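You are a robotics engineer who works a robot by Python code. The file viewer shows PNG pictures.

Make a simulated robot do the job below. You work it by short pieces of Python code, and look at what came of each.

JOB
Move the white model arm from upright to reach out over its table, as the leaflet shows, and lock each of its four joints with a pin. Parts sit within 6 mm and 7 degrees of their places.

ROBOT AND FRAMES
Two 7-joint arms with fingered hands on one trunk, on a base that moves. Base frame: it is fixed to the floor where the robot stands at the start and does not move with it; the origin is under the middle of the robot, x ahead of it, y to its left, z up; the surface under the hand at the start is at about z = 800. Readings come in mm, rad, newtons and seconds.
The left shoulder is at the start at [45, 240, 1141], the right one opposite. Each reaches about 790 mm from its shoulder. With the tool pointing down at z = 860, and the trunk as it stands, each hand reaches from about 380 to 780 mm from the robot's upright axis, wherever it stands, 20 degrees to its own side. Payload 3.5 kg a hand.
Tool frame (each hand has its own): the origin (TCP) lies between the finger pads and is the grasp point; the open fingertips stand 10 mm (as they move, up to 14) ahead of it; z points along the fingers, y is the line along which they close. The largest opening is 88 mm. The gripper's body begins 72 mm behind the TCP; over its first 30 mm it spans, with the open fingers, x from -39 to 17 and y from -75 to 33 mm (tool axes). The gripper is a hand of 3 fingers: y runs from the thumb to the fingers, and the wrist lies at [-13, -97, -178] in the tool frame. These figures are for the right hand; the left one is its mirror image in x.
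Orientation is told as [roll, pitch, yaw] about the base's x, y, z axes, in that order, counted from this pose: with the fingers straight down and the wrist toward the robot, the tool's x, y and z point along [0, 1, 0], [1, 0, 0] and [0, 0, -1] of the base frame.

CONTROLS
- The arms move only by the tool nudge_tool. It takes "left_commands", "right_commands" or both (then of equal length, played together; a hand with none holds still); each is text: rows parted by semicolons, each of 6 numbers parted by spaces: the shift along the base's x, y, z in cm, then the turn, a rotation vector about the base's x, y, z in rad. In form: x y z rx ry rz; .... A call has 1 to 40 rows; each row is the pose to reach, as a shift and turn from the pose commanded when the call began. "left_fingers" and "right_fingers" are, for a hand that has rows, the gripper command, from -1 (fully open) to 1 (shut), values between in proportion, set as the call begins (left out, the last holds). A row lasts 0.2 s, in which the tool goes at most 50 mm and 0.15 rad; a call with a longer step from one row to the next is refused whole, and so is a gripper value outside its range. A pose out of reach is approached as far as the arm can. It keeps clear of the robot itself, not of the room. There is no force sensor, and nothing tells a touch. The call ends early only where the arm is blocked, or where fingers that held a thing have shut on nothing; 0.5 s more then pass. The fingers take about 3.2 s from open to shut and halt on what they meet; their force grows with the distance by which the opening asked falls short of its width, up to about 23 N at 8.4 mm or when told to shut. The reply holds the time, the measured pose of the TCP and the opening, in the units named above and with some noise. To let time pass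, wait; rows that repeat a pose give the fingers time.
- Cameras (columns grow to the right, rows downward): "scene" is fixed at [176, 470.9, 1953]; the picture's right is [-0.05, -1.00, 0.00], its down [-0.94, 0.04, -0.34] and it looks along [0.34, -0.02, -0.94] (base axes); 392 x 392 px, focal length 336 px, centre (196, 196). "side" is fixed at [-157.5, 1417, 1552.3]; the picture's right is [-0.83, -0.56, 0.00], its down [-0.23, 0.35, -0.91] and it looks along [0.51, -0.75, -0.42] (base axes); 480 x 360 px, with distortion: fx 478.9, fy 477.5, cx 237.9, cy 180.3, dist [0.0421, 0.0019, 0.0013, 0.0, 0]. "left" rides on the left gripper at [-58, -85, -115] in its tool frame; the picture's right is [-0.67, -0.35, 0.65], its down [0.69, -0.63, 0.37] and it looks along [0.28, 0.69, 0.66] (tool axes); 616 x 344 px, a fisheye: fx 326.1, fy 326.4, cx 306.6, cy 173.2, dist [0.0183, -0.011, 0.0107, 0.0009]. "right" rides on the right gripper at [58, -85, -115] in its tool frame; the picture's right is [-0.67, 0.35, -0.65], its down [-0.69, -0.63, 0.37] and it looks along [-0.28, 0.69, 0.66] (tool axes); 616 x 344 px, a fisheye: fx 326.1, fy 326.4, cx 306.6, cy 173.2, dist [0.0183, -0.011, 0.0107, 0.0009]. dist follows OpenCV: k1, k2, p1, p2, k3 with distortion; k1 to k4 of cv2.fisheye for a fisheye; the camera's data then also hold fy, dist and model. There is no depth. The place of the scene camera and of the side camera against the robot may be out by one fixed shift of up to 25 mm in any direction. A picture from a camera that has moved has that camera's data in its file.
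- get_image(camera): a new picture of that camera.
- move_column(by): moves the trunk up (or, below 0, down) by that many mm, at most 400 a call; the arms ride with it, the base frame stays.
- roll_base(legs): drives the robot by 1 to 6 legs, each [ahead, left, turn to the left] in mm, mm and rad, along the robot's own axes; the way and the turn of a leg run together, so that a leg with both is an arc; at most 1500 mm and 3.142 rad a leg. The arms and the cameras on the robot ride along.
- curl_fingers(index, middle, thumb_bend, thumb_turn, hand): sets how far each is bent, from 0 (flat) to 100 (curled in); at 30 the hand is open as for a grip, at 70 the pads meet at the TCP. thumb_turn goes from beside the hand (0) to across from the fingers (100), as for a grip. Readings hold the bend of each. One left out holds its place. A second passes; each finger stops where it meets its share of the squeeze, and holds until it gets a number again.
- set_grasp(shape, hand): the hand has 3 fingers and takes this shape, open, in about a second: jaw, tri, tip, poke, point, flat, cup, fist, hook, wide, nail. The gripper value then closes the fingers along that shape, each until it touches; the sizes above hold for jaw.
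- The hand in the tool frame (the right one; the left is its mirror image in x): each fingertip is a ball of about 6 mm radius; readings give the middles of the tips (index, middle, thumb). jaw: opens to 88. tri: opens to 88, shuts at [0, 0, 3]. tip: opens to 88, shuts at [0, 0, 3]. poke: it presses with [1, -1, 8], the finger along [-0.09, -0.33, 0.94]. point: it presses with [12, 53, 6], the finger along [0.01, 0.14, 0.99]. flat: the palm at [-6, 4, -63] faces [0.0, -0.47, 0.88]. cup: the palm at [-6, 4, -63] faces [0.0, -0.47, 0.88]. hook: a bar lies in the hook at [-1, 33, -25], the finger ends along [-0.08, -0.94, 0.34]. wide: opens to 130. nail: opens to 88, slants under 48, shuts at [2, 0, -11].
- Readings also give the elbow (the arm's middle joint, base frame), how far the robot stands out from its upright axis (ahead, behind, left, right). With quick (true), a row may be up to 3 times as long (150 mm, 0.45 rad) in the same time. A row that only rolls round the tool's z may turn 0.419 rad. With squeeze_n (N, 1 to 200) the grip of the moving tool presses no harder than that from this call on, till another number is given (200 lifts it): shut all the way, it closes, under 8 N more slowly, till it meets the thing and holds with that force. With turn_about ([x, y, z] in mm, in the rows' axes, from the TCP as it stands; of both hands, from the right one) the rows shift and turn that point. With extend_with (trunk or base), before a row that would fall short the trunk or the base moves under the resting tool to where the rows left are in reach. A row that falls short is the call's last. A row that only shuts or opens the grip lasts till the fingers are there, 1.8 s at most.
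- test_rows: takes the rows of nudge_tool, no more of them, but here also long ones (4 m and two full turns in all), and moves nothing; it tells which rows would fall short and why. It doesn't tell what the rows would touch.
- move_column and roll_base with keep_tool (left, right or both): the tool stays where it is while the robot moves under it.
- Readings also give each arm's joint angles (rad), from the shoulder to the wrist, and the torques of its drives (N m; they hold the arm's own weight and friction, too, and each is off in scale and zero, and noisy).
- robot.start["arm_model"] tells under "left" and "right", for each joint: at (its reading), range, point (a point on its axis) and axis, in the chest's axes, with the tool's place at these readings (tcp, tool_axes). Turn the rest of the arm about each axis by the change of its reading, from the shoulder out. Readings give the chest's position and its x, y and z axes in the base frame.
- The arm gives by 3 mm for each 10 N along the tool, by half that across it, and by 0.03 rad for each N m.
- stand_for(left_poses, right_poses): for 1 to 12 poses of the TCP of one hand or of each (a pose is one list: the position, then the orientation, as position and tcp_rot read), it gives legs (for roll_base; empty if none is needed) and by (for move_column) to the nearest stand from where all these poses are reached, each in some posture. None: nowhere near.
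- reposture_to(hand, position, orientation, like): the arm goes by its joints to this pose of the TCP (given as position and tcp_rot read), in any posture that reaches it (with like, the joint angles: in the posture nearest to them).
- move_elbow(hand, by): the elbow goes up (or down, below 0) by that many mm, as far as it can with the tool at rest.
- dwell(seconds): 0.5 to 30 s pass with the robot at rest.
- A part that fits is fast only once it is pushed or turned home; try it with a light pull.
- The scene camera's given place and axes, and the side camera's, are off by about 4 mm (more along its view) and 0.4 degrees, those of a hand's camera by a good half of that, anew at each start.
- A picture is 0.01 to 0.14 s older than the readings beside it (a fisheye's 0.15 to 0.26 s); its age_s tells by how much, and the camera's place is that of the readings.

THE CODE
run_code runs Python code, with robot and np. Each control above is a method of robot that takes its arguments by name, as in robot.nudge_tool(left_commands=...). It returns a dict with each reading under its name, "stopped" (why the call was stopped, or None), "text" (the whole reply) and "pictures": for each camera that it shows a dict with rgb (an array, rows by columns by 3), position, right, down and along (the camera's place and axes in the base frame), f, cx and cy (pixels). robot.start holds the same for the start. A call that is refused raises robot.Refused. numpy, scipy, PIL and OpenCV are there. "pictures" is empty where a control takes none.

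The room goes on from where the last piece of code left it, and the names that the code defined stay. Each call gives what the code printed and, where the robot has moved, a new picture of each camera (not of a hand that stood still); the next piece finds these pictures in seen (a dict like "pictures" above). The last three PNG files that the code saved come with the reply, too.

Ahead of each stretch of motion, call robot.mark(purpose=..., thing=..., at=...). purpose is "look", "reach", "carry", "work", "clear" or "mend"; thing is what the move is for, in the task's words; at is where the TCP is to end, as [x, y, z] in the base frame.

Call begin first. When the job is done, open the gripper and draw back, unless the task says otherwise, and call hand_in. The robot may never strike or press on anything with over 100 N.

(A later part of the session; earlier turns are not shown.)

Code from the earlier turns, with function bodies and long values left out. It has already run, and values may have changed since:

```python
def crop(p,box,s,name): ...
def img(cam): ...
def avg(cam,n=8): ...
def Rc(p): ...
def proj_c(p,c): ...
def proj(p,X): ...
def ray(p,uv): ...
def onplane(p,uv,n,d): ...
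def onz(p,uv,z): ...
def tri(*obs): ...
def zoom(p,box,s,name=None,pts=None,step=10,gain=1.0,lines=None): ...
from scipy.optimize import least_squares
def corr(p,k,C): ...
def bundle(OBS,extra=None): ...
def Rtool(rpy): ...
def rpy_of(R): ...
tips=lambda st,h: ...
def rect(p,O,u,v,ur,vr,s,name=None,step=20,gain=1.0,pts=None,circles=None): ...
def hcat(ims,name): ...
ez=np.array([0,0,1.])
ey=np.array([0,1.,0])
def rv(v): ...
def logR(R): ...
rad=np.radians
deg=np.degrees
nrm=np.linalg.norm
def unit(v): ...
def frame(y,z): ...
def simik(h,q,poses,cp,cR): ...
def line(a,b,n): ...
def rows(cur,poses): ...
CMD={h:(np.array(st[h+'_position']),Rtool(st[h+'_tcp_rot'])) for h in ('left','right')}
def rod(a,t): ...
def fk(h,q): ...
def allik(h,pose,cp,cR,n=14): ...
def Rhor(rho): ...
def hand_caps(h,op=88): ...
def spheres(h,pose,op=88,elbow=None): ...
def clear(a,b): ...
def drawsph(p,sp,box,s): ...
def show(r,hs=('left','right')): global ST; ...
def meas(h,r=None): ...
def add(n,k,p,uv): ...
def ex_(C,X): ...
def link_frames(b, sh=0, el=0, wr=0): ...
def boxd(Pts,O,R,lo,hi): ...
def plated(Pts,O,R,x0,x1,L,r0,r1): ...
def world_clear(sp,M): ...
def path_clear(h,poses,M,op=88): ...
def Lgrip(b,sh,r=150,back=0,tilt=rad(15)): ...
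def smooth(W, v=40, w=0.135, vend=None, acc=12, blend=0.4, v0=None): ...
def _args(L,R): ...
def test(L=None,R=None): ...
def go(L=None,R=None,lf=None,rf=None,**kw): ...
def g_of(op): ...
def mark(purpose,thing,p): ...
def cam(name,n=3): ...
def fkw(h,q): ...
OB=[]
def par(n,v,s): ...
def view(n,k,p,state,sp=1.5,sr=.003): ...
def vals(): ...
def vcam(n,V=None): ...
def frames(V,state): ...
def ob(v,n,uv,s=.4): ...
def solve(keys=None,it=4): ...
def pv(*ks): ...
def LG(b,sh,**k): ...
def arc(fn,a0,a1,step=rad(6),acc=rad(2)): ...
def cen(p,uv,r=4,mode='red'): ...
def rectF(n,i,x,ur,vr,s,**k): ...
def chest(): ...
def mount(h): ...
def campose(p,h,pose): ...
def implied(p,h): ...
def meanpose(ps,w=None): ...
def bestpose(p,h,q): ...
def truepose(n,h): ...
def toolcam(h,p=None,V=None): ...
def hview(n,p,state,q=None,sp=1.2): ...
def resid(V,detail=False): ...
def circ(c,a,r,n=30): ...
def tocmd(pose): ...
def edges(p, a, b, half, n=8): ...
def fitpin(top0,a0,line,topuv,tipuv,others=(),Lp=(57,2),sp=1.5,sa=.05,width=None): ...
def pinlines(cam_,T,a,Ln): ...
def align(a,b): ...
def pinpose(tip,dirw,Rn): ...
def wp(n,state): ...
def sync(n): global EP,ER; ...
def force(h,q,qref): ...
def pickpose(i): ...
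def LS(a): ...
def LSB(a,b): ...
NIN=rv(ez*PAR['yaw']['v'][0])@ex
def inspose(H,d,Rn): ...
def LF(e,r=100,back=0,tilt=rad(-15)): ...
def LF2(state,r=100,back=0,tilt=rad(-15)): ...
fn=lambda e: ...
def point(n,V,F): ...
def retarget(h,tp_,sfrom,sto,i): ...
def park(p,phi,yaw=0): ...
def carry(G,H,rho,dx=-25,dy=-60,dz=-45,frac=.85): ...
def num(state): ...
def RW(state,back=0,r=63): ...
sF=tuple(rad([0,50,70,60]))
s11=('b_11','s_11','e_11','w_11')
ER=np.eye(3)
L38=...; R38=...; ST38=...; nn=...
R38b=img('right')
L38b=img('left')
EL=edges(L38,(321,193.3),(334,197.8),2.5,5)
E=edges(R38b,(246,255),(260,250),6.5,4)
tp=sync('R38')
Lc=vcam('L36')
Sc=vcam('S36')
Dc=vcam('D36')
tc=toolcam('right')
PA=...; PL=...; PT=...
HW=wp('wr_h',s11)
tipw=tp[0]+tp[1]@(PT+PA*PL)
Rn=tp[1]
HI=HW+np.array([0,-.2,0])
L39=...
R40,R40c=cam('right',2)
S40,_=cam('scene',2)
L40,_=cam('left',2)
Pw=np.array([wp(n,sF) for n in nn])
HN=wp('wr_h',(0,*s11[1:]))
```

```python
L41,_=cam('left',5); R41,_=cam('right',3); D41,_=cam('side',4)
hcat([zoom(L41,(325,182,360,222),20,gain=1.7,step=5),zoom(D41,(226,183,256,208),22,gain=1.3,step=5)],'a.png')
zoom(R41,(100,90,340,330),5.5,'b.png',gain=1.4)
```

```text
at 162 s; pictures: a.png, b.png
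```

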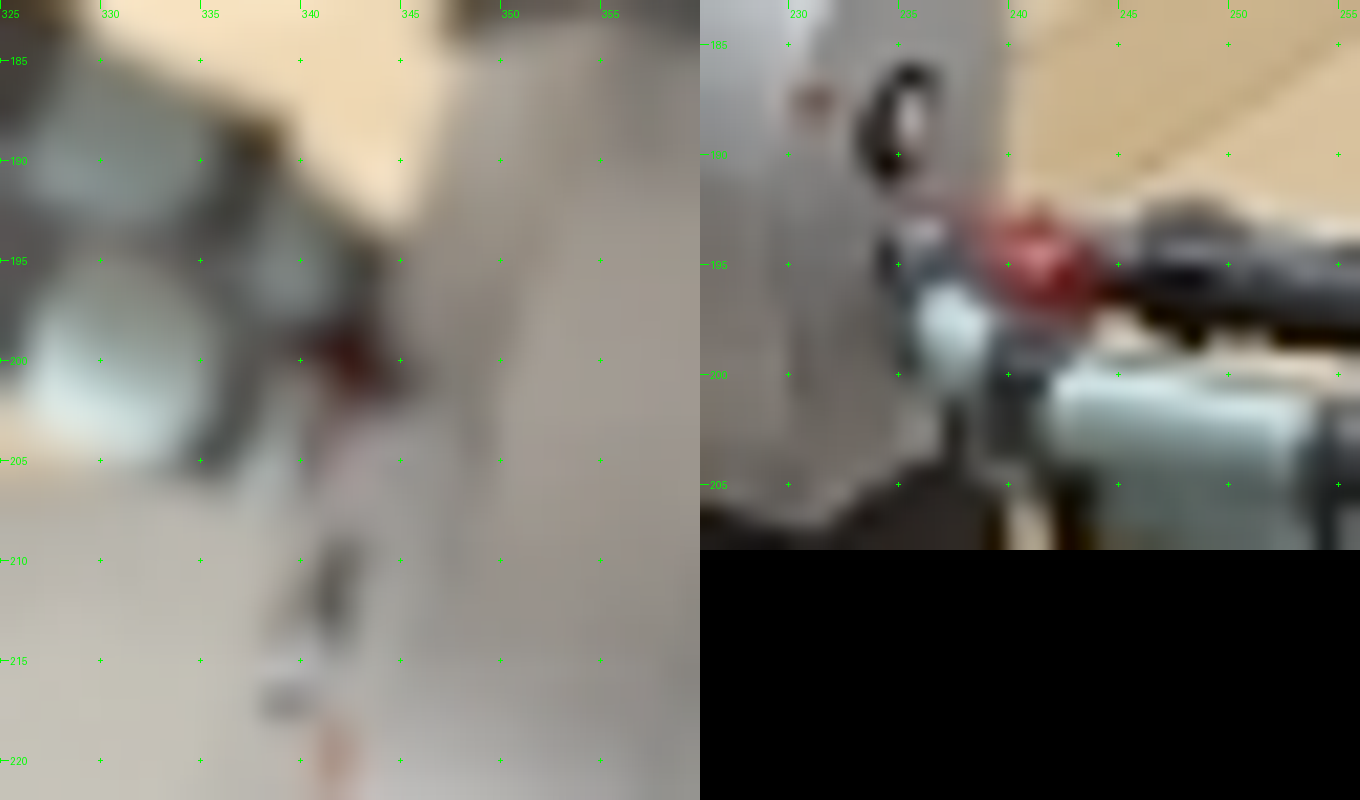

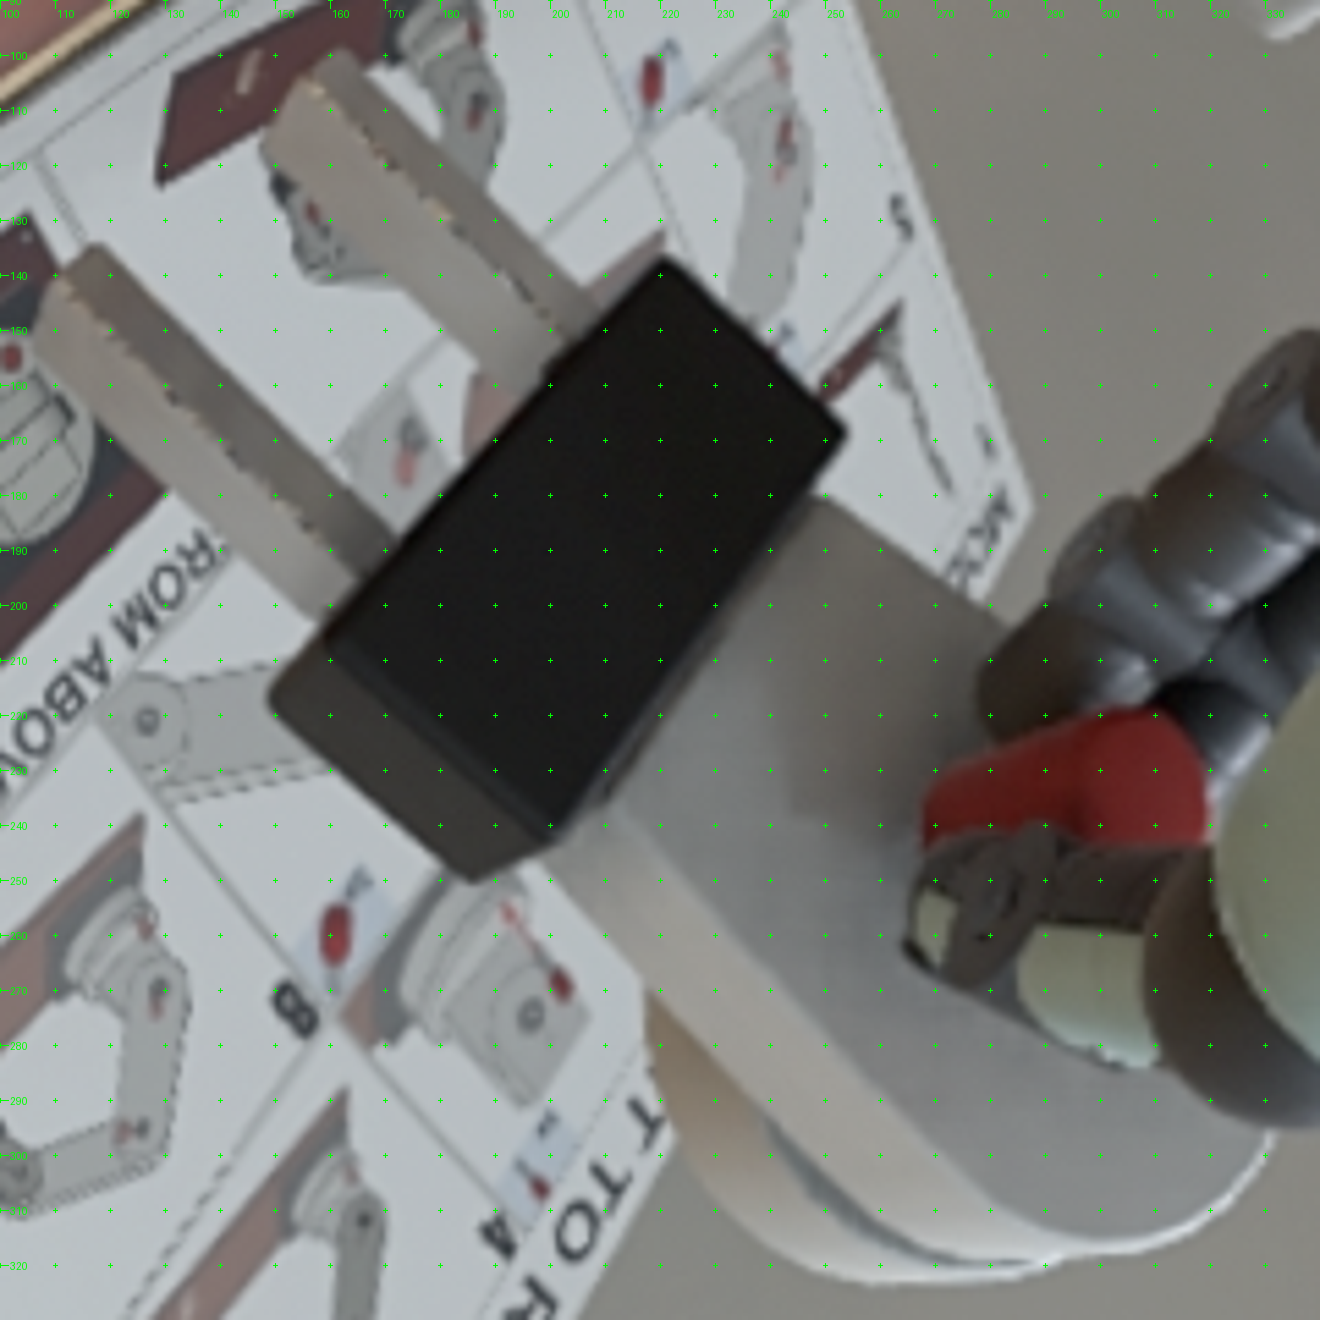

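```python
q38=vcam('R38'); O,Rl=frames(vals(),s11)[3]
c38=[((189,171.3),-23),((217.7,198),-23),((129.5,240.5),1),((161.8,267.5),1),((171.3,262.6),-21)]
c41=[(220.7,136),(254.2,168.5),(148,217.3),(185.7,251),(200.3,244.3)]
Q=np.array([(onplane(q38,uv,Rl[:,0],Rl[:,0]@O+x)-O)@Rl for uv,x in c38]); print(Q)
tp38=truepose('R38','right'); Rh=ER@CMD['right'][1]
def f(x):
    R=rv(x[3:])@Rh.T@rv(ez*rad(.6))@Rl
    return np.r_[(proj(tc,x[:3]+(Q-[-20.1,0,19])@R.T)-c41).ravel()/.5,x[3:]/.004]
s_=least_squares(f,[0,0,15,0,0,0],x_scale=[1,1,1,.01,.01,.01]); print('hole in tool',s_.x[:3],deg(s_.x[3:]),s_.fun.round(1),np.sqrt(np.diag(np.linalg.inv(s_.jac.T@s_.jac)))[:3])
ht=s_.x[:3]; ha=rv(s_.x[3:])@Rh.T@rv(ez*rad(.6))@Rl[:,0]; print('axis',ha,'free pin head underside',PT+PA*22,PA)
zoom(R41,(250,205,330,270),14,'a.png',lines=[proj(tc,circ(ht-ha*d,ha,8)) for d in (3.5,24.3)],gain=1.5)
```

```text
[[-23.   -24.03  75.38]
 [-23.   -24.29  51.12]
 [  1.    25.88  74.74]
 [  1.    25.4   49.62]
 [-21.    26.89  50.34]]
hole in tool [-1.53  0.29 15.44] [-0.14  0.12  0.14] [ 0.2  0.3 -0.2 -0.2 -1.3  1.4  0.8  0.2  0.4 -1.6 -0.6  0.5  0.6] [0.14 0.36 0.61]
axis [-0.01 -0.    1.  ] free pin head underside [-2.59 -0.03 13.37] [-0.01 -0.01  1.  ]
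at 162 s; pictures: a.png
```

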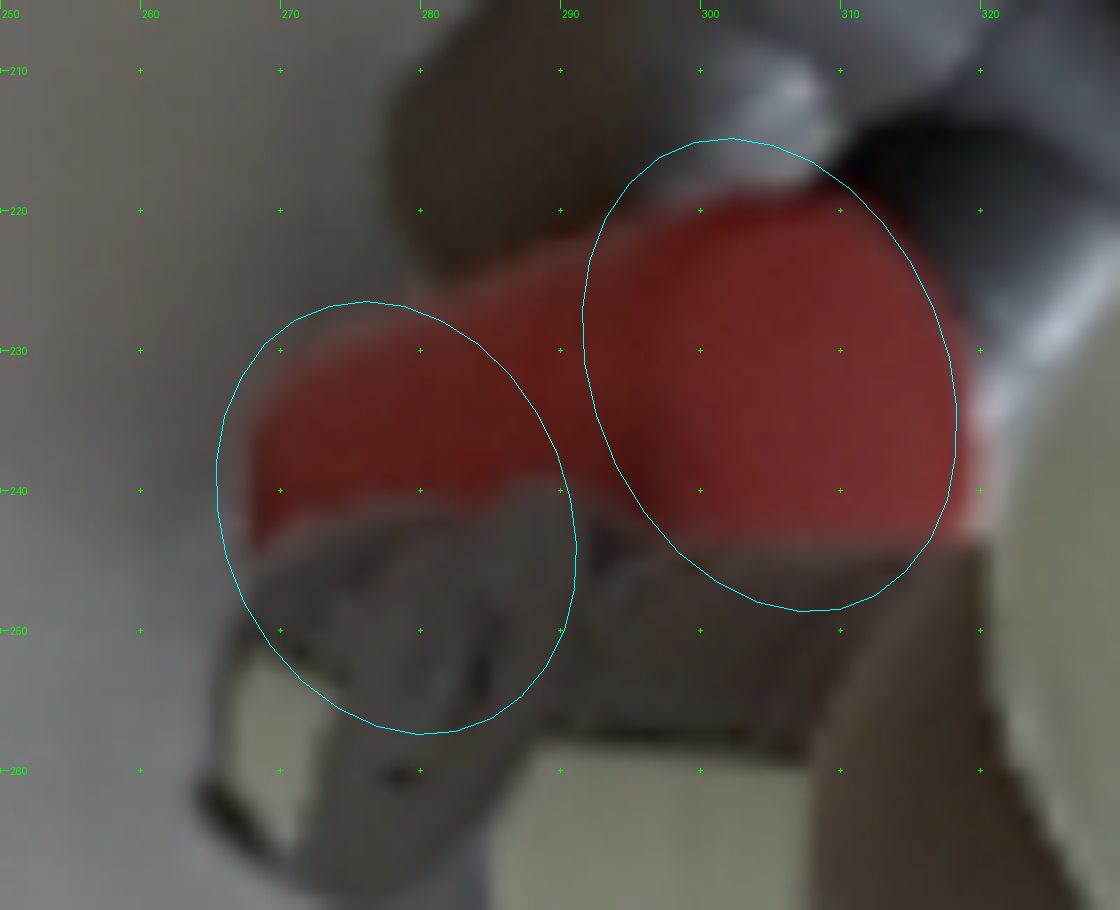

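```python
c=CMD['right']
r=go(R=[(c[0]+np.array(d),c[1]) for d in ((0,.5,-1.3),(.8,.5,-1.4),(2.1,.5,-1.4))])
R42,_=cam('right',2); L42,_=cam('left',3)
print([cen(p,(360,175),14,'dark') for p in (L38,L40,L42)])
hcat([zoom(L42,(325,182,360,222),16,gain=1.7,step=5),zoom(R42,(250,205,330,270),10,lines=[proj(tc,circ(ht-ha*d,ha,8)) for d in (3.5,24.3)],gain=1.5)],'a.png')
zoom(R42,(130,120,270,265),8,'b.png',gain=1.4,pts=c41)
```

```text
t 164.6 stopped None
right pos [491.5, 459.7, 959.5] err [ 0.54  1.54 -0.5 ] [-0.01 -0.19  0.04] open 10.6 tips [[4.4, 9.0, 2.8], [-9.1, 10.0, 3.1], [0.3, -12.0, 1.8]]
   q [0.251, 0.806, -0.361, 2.166, 0.546, -0.312, -1.159] tq [6.82, 6.07, 3.86, 4.22, 0.02, 0.39, 0.08] elbow [90.8, 181.9, 925.0] bend [68.0, 67.0, 65.0, 100.0]
[array([359.11, 175.11]), array([361.03, 175.97]), array([361.37, 175.82])]
at 166 s; pictures: scene, side, a.png, b.png
```

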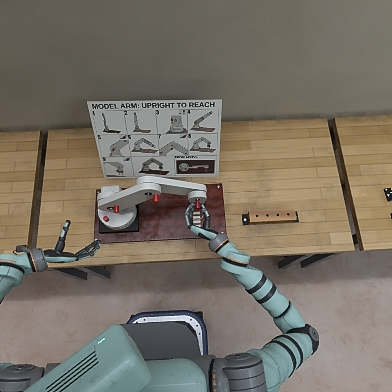

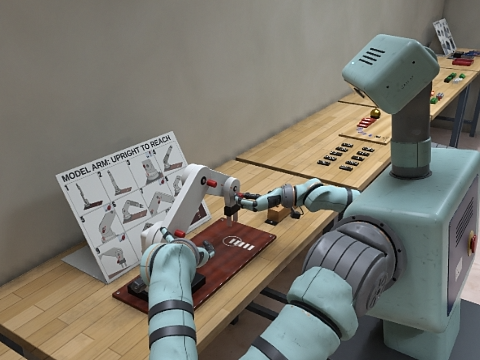

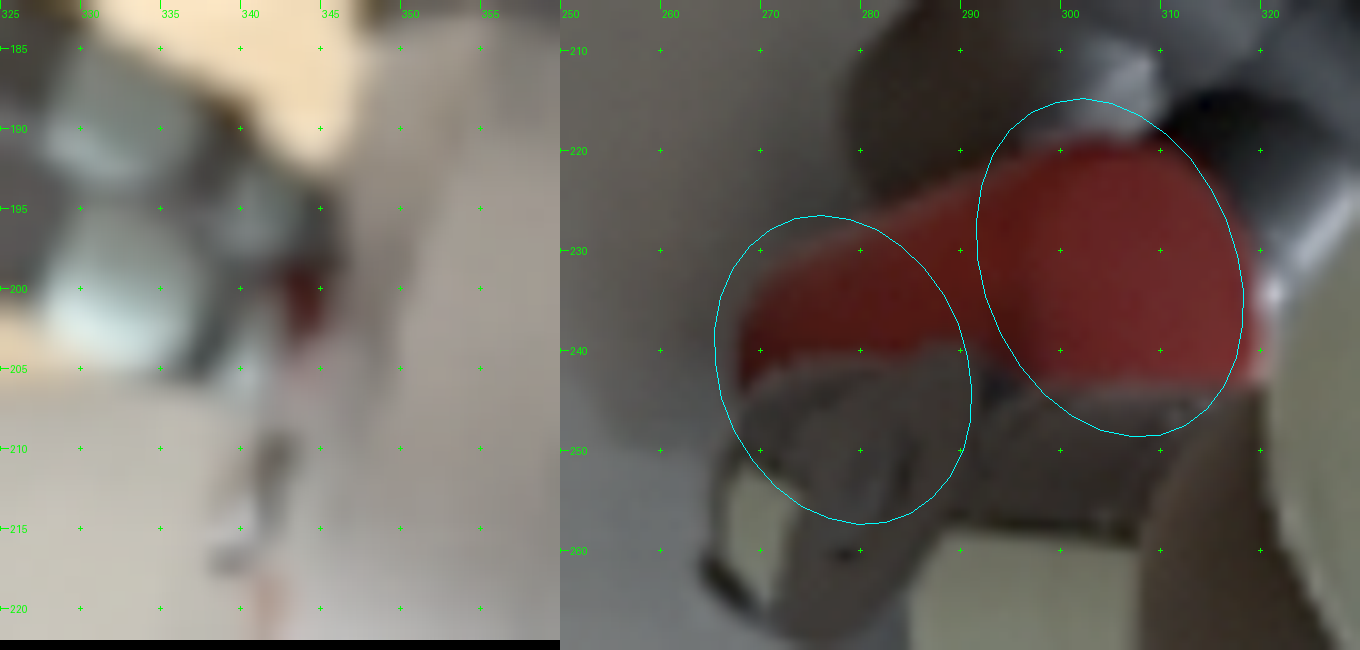

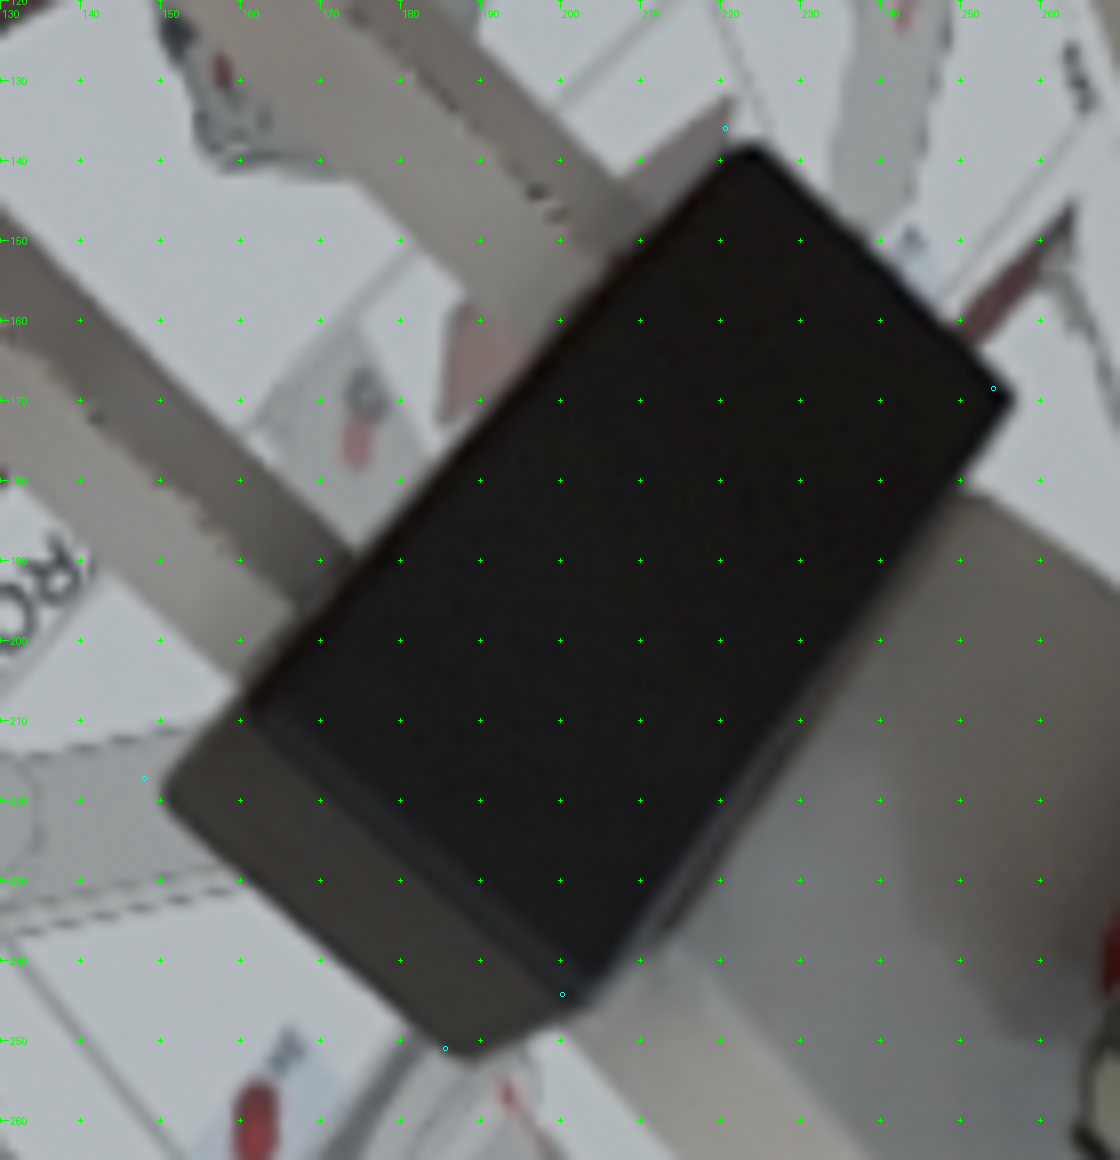

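```python
c=CMD['right']; end=(np.array([415,320,960.]),rv(ez*rad(15))@rv(ey*rad(25))@c[1])
pr=smooth([c,(c[0]+np.array([-52,-2,0]),c[1]),end],v=40,v0=6,blend=.3)
pins=np.array([[*(HN-NIN*d),9,0] for d in (4,14)])
print([clear(spheres('right',p,min(60,26+4*i)),pins)[0] for i,p in enumerate(pr)])
if test(R=pr):
    mark('clear','fourth pin',end[0])
    r=go(R=[c],rf=g_of(26))
    r=go(R=pr,rf=-1)
R43,R43c=cam('right',3); S43,_=cam('scene',4); D43,_=cam('side',4); L43,L43c=cam('left',4); ST43=ST
def heads(state):
    out=[(wp('h0',state),ez)]+[(wp(n,state),-NIN) for n in ('sh_h','el_h','wr_h')]
    return [circ(H+a*d,a,8) for H,a in out for d in (0.5,21.5)]
Pw=np.array([wp(n,sF) for n in ('shub','el','whub','tf','tn')])
zoom(L43,(310,45,500,300),5,'a.png',lines=[proj(Lc,h) for h in heads(sF)],pts=proj(Lc,Pw),gain=1.2)
zoom(S43,(90,170,230,245),10,'b.png',lines=[proj(vcam('S0'),h) for h in heads(sF)],pts=proj(vcam('S0'),Pw),gain=1.2)
zoom(D43,(160,155,280,260),10,'c.png',lines=[proj(vcam('D0'),h) for h in heads(sF)],pts=proj(vcam('D0'),Pw),gain=1.2)
```

```text
[1, 7, 20, 32, 40, 60, 85, 104, 112]
every row is in reach
right fingertips at the last pose, as now bent (base frame): [[413.0, 329.0, 955.0], [419.0, 331.0, 967.0], [420.0, 309.0, 959.0]]
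t 169.1 stopped None
right pos [491.5, 459.6, 959.6] err [ 0.54  1.44 -0.4 ] [-0.01 -0.19  0.04] open 25.3 tips [[5.0, 18.2, 3.3], [-9.7, 17.4, 3.0], [0.1, -19.2, 2.0]]
   q [0.251, 0.806, -0.361, 2.166, 0.546, -0.312, -1.159] tq [6.34, 6.52, 3.56, 4.29, -0.03, 0.44, 0.05] elbow [90.8, 181.9, 925.0] bend [59.0, 59.0, 58.0, 100.0]
t 172.1 stopped None
right pos [413.3, 321.3, 959.1] err [-1.7  1.3 -0.9] [ 0.1  -0.07 -0.07] open 79.9 tips [[4.9, 49.0, 1.7], [-9.5, 49.1, 3.3], [-0.3, -50.7, 1.1]]
   q [0.354, 1.876, -0.738, 2.115, 0.311, 0.567, -0.538] tq [5.41, 11.21, 4.36, 0.16, 0.23, 0.33, 0.02] elbow [68.1, 96.7, 1214.5] bend [31.0, 31.0, 36.0, 97.0]
at 175 s; pictures: scene, right, side, a.png, b.png, c.png
```

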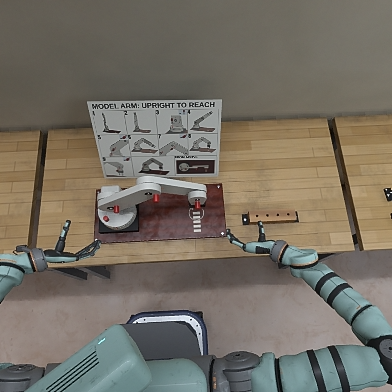

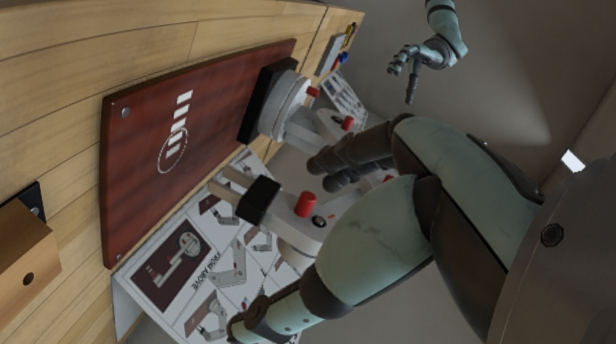

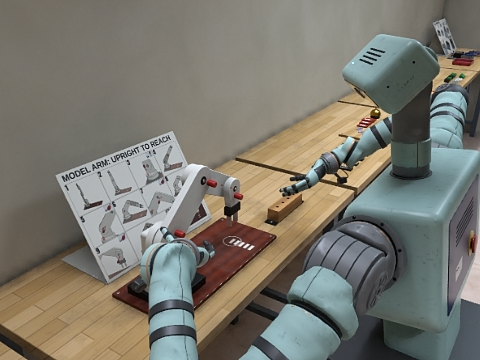

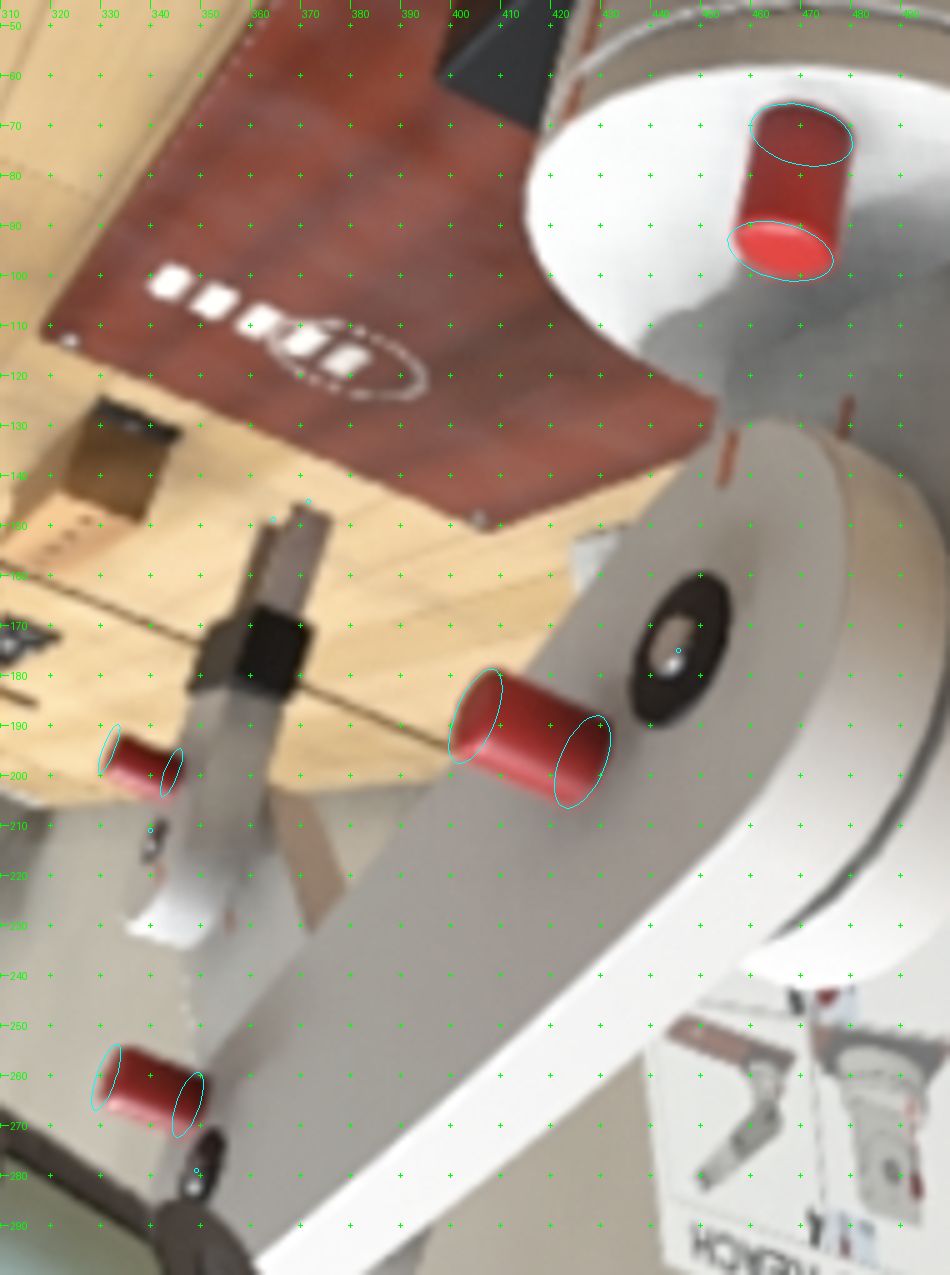

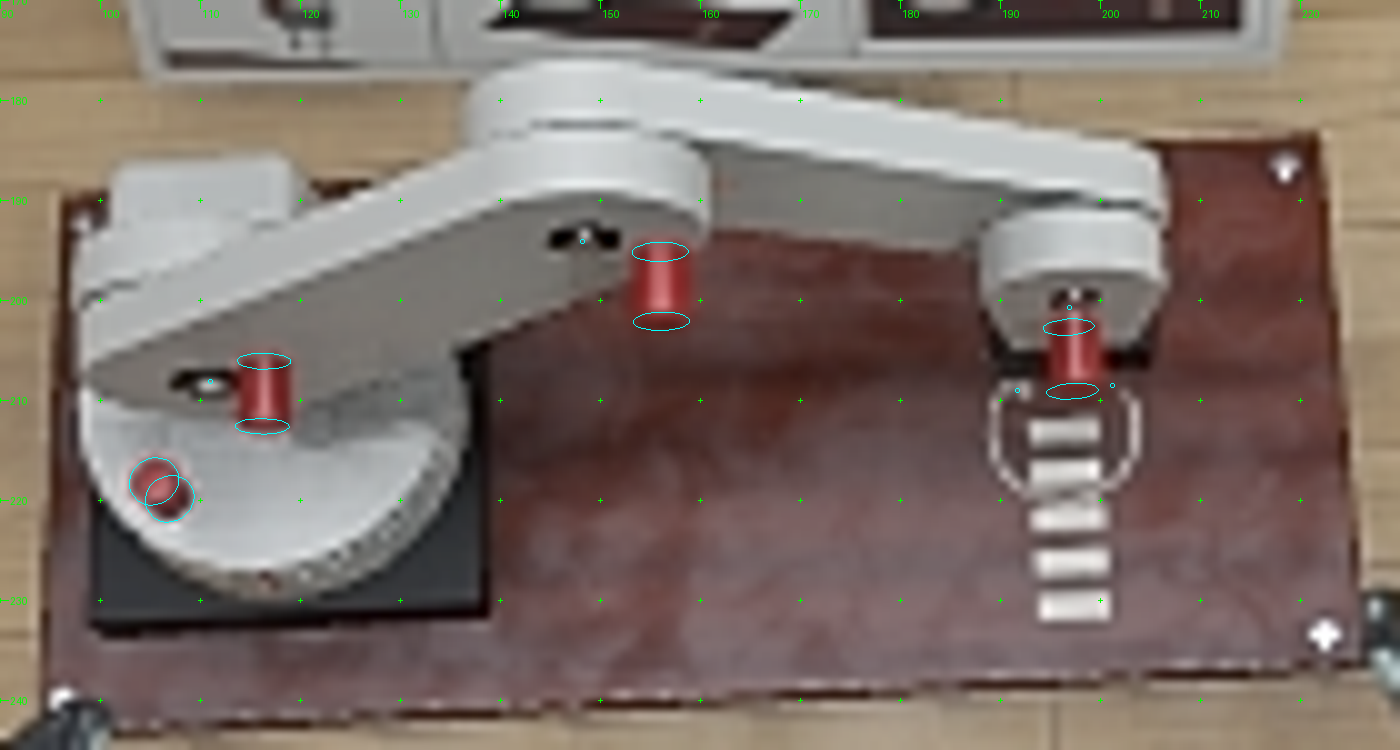

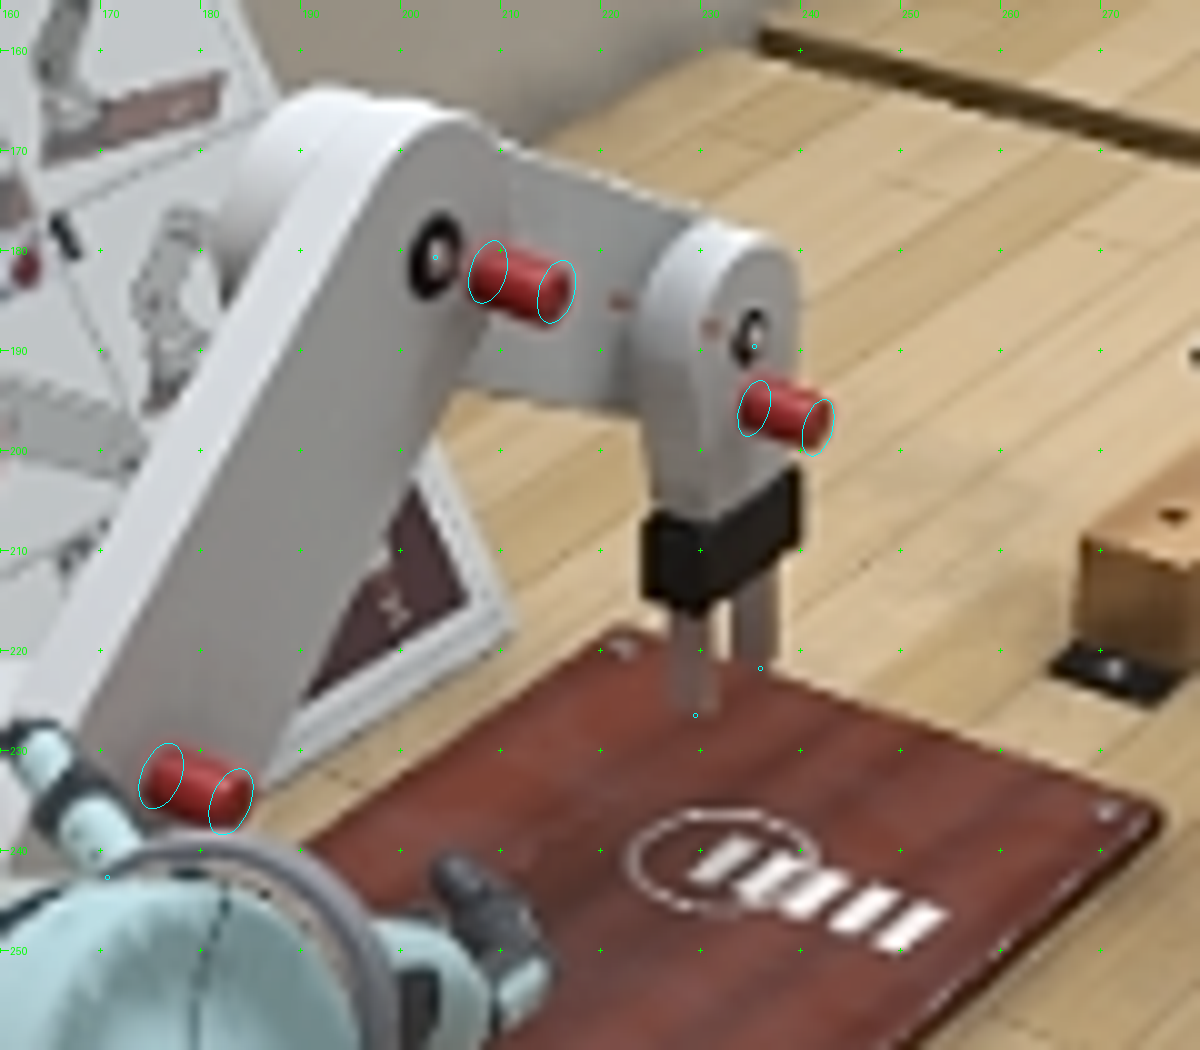

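Request:
hand_in()

```text
Handed in.
```

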